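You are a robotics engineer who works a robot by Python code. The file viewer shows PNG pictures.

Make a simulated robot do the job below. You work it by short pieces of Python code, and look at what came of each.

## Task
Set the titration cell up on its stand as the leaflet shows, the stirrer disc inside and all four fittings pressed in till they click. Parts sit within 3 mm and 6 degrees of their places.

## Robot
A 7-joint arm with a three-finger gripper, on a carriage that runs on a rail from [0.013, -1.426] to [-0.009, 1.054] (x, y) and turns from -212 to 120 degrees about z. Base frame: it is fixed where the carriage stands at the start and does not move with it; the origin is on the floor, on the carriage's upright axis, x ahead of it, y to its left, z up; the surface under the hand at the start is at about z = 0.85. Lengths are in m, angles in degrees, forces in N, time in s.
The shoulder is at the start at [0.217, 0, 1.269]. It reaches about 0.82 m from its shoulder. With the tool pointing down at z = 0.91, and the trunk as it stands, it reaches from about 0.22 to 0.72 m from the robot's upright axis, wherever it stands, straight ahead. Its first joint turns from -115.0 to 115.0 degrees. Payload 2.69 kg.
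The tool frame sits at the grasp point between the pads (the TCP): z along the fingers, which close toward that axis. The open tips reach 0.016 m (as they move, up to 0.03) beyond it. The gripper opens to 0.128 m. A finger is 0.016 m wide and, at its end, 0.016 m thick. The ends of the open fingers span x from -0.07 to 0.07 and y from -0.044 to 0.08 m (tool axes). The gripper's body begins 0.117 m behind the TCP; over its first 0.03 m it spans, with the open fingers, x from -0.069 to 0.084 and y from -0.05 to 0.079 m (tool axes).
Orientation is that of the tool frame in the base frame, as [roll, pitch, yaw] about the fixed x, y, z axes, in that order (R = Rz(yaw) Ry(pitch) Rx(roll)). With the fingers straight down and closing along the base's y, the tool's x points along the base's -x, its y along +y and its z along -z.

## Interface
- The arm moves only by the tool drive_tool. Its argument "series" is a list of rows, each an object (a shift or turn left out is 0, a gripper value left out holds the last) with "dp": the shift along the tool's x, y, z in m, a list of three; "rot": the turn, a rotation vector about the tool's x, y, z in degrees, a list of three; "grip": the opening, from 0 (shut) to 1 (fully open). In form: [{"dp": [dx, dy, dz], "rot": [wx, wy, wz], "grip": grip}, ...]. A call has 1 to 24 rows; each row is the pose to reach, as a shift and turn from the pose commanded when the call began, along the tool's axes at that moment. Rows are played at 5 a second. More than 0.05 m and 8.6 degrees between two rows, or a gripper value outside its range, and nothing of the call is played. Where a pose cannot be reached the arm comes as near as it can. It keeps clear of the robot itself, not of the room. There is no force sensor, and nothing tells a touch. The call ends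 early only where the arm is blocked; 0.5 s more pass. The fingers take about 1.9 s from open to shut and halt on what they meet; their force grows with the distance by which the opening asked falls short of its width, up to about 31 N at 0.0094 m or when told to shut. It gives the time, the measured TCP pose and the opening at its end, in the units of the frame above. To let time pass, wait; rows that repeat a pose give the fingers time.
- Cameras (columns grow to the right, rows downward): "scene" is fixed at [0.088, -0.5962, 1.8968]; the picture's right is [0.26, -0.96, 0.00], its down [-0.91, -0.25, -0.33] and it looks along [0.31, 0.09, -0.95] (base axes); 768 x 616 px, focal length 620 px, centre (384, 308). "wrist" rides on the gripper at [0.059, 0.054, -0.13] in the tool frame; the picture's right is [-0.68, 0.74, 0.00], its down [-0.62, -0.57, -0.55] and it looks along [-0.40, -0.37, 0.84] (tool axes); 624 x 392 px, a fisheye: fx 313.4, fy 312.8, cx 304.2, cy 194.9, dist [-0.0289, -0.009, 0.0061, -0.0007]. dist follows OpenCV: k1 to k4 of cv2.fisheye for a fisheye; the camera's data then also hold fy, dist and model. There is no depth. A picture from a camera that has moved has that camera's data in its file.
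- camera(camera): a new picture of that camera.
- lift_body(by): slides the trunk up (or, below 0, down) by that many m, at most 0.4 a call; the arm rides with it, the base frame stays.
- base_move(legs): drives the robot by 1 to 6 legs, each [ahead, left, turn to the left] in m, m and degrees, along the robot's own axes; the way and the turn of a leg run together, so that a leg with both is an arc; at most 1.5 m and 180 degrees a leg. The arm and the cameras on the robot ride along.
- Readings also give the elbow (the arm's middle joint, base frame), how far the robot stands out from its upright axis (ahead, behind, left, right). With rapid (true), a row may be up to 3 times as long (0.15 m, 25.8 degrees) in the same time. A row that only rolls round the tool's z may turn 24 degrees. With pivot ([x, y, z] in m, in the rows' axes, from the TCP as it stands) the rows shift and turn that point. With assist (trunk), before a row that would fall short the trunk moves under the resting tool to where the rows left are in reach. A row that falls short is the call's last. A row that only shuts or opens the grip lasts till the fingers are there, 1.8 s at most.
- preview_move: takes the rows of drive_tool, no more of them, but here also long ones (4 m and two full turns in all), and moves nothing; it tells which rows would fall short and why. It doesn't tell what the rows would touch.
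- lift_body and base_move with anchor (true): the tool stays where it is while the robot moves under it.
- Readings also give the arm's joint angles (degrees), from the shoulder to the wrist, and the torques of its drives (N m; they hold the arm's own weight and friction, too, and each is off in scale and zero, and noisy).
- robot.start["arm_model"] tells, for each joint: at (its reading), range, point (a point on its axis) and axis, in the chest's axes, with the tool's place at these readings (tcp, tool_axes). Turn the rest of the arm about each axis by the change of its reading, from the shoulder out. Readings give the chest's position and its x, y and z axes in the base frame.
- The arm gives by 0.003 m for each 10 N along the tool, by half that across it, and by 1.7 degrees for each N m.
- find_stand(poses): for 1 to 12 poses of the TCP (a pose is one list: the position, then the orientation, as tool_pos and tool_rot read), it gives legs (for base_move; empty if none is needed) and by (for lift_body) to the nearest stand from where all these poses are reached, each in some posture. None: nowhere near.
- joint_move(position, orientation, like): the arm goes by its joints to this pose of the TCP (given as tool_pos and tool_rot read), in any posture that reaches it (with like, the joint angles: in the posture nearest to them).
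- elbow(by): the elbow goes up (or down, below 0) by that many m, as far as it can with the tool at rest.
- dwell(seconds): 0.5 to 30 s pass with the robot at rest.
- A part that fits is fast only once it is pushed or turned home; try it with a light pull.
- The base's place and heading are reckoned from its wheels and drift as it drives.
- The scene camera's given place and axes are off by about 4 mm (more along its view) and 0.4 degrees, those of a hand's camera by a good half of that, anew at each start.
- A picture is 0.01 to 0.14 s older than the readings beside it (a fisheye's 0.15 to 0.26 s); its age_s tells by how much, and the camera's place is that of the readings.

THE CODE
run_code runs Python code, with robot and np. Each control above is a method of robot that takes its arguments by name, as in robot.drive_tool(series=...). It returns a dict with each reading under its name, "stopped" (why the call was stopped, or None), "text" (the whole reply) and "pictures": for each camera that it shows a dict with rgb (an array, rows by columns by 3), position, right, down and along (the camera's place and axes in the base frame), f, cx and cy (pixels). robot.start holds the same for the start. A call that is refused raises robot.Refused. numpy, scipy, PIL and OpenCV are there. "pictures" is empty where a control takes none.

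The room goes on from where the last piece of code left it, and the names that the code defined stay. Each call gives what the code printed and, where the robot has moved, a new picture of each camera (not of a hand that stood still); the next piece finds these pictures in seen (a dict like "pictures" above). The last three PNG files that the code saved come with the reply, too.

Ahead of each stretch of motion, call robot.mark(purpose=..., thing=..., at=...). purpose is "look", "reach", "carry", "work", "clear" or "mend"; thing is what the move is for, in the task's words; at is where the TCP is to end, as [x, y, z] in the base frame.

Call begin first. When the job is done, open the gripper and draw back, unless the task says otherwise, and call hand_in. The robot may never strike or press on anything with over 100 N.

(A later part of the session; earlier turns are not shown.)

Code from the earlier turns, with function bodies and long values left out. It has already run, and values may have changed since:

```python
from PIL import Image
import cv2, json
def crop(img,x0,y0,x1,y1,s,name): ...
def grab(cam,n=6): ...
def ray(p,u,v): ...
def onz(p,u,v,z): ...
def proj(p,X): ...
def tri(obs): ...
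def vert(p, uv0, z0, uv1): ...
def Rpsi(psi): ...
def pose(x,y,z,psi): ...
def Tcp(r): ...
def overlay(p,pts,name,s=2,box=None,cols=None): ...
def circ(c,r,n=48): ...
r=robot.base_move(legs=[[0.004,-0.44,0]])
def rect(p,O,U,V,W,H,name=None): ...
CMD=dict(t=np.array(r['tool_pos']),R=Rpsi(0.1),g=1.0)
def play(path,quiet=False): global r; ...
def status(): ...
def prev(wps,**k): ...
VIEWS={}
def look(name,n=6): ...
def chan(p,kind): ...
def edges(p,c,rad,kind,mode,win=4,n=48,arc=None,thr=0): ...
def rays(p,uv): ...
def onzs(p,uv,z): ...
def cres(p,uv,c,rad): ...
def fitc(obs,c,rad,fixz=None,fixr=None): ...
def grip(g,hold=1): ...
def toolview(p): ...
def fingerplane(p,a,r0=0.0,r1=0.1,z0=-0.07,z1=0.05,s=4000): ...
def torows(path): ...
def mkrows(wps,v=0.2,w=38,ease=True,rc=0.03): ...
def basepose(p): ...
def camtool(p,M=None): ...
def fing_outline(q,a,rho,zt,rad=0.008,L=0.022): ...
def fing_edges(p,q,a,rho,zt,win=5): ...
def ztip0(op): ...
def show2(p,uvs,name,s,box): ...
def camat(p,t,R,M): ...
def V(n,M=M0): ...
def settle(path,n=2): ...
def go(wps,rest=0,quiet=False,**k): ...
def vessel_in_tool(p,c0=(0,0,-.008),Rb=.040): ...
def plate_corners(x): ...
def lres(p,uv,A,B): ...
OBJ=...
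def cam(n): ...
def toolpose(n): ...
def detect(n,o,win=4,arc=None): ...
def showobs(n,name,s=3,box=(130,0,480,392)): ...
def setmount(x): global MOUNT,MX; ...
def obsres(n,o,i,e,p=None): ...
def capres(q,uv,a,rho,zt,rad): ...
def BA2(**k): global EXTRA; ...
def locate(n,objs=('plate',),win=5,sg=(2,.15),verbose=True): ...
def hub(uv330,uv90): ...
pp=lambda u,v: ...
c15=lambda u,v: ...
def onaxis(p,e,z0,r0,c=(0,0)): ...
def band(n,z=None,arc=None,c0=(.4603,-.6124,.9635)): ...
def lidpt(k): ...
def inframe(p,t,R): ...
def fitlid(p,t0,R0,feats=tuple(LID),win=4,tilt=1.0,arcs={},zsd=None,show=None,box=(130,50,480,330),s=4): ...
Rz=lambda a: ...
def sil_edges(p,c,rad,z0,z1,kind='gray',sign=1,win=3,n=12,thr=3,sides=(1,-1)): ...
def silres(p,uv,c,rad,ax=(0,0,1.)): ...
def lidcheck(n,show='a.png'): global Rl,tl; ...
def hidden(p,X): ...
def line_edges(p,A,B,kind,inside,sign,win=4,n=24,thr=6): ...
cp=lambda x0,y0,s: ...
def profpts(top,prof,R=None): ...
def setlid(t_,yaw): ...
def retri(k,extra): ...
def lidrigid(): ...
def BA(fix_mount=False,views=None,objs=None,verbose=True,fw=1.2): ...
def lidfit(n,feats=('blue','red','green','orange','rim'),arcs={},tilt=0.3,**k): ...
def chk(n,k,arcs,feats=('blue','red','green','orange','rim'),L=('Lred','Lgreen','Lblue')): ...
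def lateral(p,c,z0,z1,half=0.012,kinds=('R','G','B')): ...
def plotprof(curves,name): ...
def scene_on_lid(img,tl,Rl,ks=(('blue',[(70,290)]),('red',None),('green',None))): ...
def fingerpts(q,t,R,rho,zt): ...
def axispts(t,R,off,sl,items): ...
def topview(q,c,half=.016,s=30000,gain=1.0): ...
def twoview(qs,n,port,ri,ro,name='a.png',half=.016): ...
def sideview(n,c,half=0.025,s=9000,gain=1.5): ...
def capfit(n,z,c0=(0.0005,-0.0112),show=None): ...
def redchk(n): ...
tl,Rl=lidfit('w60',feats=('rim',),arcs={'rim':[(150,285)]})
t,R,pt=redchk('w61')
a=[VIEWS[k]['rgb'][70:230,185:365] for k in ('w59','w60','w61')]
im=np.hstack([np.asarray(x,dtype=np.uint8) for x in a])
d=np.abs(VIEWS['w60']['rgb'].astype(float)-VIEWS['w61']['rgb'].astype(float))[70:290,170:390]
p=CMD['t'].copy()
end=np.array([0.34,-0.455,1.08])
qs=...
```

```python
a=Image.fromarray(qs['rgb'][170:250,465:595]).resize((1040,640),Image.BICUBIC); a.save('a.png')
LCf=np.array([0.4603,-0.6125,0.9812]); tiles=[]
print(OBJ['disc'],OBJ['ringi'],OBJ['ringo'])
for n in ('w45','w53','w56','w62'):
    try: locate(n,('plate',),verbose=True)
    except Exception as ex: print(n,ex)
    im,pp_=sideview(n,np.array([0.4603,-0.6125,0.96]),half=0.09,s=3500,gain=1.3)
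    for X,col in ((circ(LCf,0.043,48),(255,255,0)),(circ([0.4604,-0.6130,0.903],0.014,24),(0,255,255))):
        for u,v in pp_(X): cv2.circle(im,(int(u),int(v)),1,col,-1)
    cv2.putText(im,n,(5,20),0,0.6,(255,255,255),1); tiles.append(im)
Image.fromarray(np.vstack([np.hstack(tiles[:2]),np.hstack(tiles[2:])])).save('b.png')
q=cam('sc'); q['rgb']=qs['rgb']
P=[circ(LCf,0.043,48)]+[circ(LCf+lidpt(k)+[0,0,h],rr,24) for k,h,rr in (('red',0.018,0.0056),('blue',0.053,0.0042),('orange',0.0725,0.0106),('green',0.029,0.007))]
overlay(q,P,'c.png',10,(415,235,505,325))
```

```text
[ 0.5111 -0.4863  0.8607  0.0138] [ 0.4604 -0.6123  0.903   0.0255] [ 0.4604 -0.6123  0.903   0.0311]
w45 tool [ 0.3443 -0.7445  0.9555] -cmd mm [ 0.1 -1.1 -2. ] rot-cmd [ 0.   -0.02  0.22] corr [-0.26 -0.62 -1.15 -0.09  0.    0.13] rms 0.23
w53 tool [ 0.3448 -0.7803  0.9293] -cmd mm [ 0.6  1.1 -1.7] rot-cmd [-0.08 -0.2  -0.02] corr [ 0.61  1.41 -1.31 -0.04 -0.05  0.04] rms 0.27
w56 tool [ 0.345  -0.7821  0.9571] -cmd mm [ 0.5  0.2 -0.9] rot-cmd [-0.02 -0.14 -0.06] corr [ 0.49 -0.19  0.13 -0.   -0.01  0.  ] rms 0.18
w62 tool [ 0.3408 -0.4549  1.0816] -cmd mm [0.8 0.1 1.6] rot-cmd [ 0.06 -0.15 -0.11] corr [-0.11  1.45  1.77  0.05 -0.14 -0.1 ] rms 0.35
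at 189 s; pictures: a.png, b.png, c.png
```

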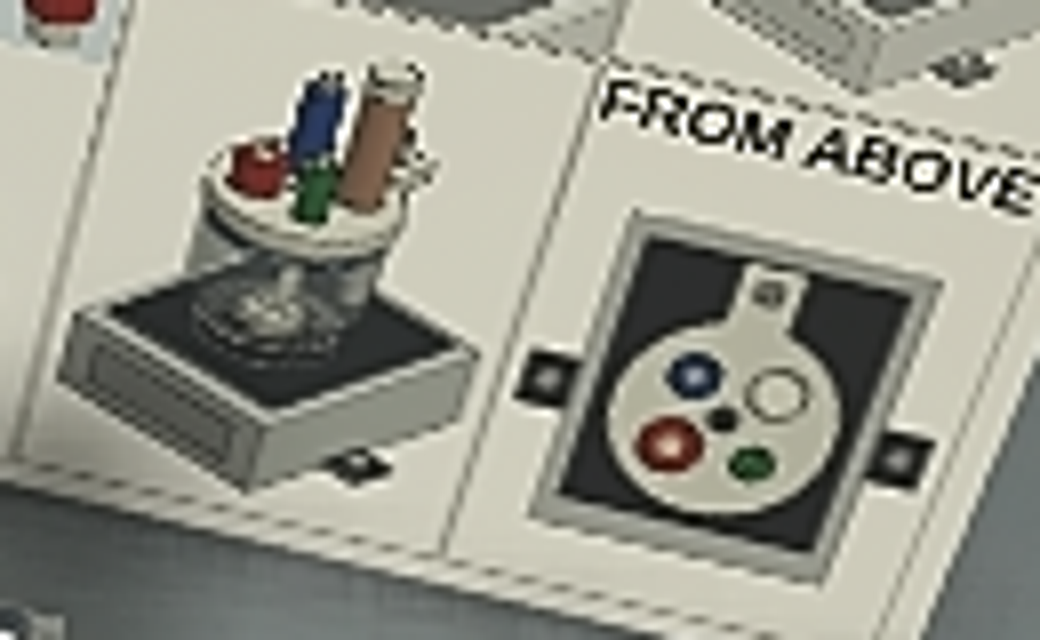

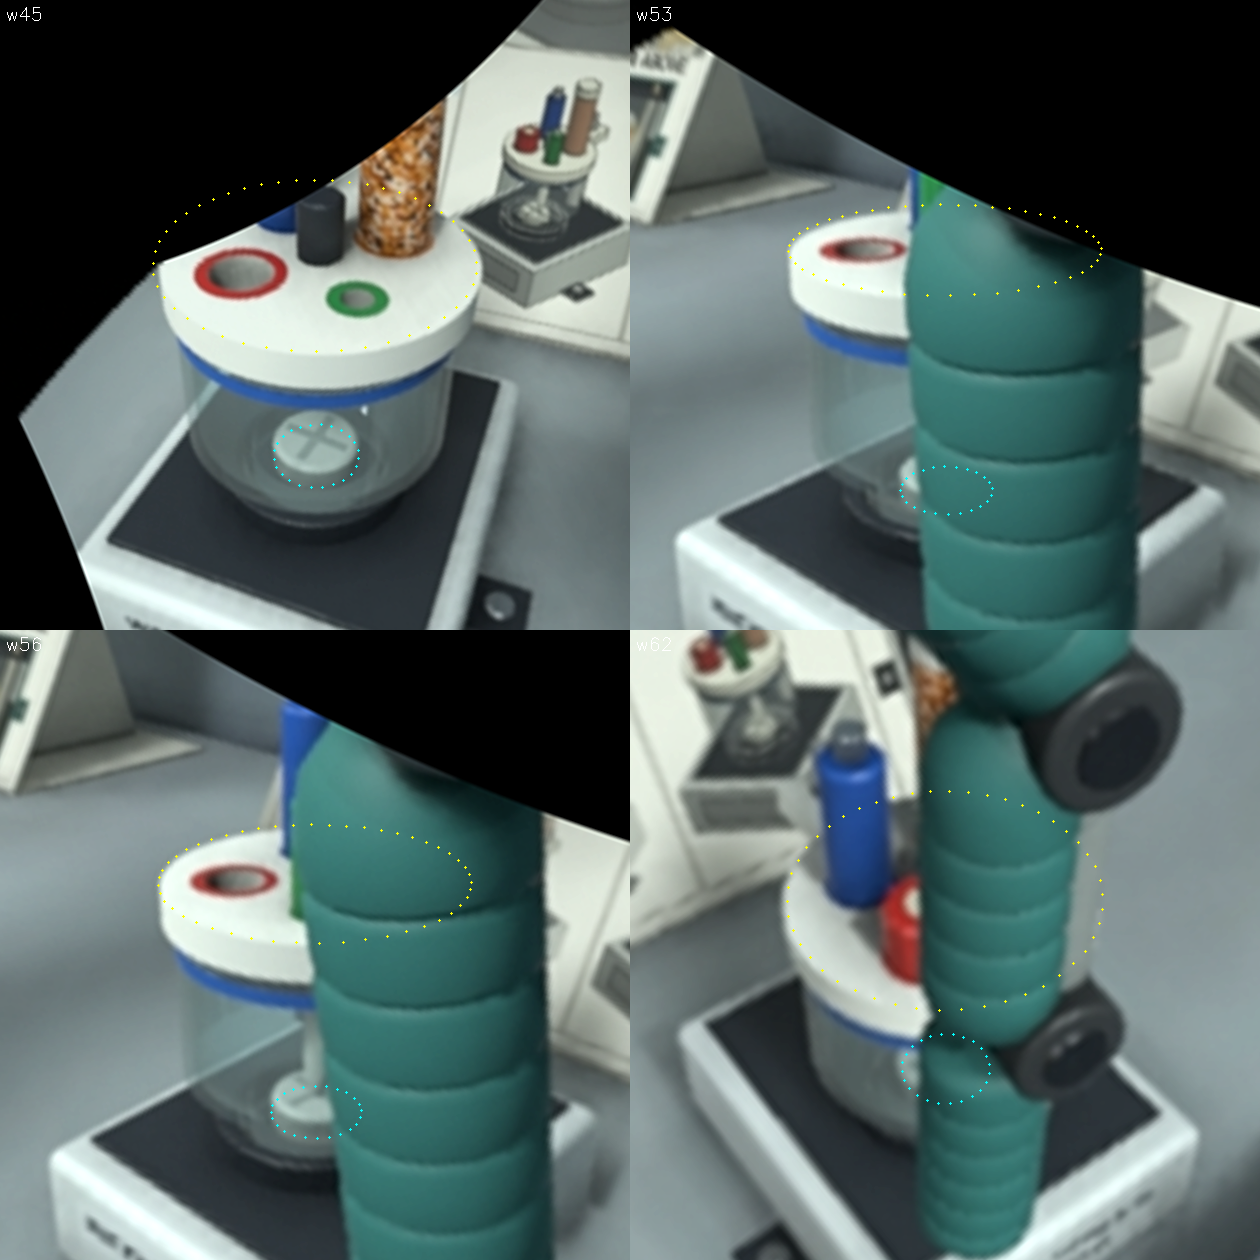

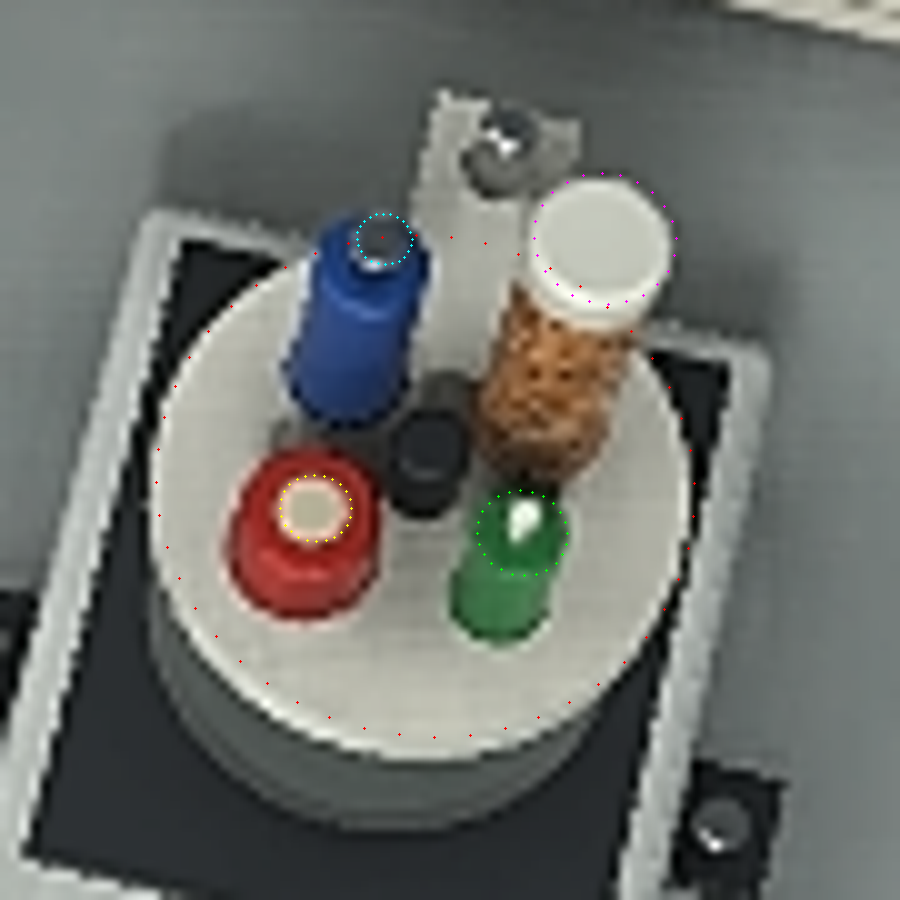

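Request:
hand_in()

```text
Handed in.
```

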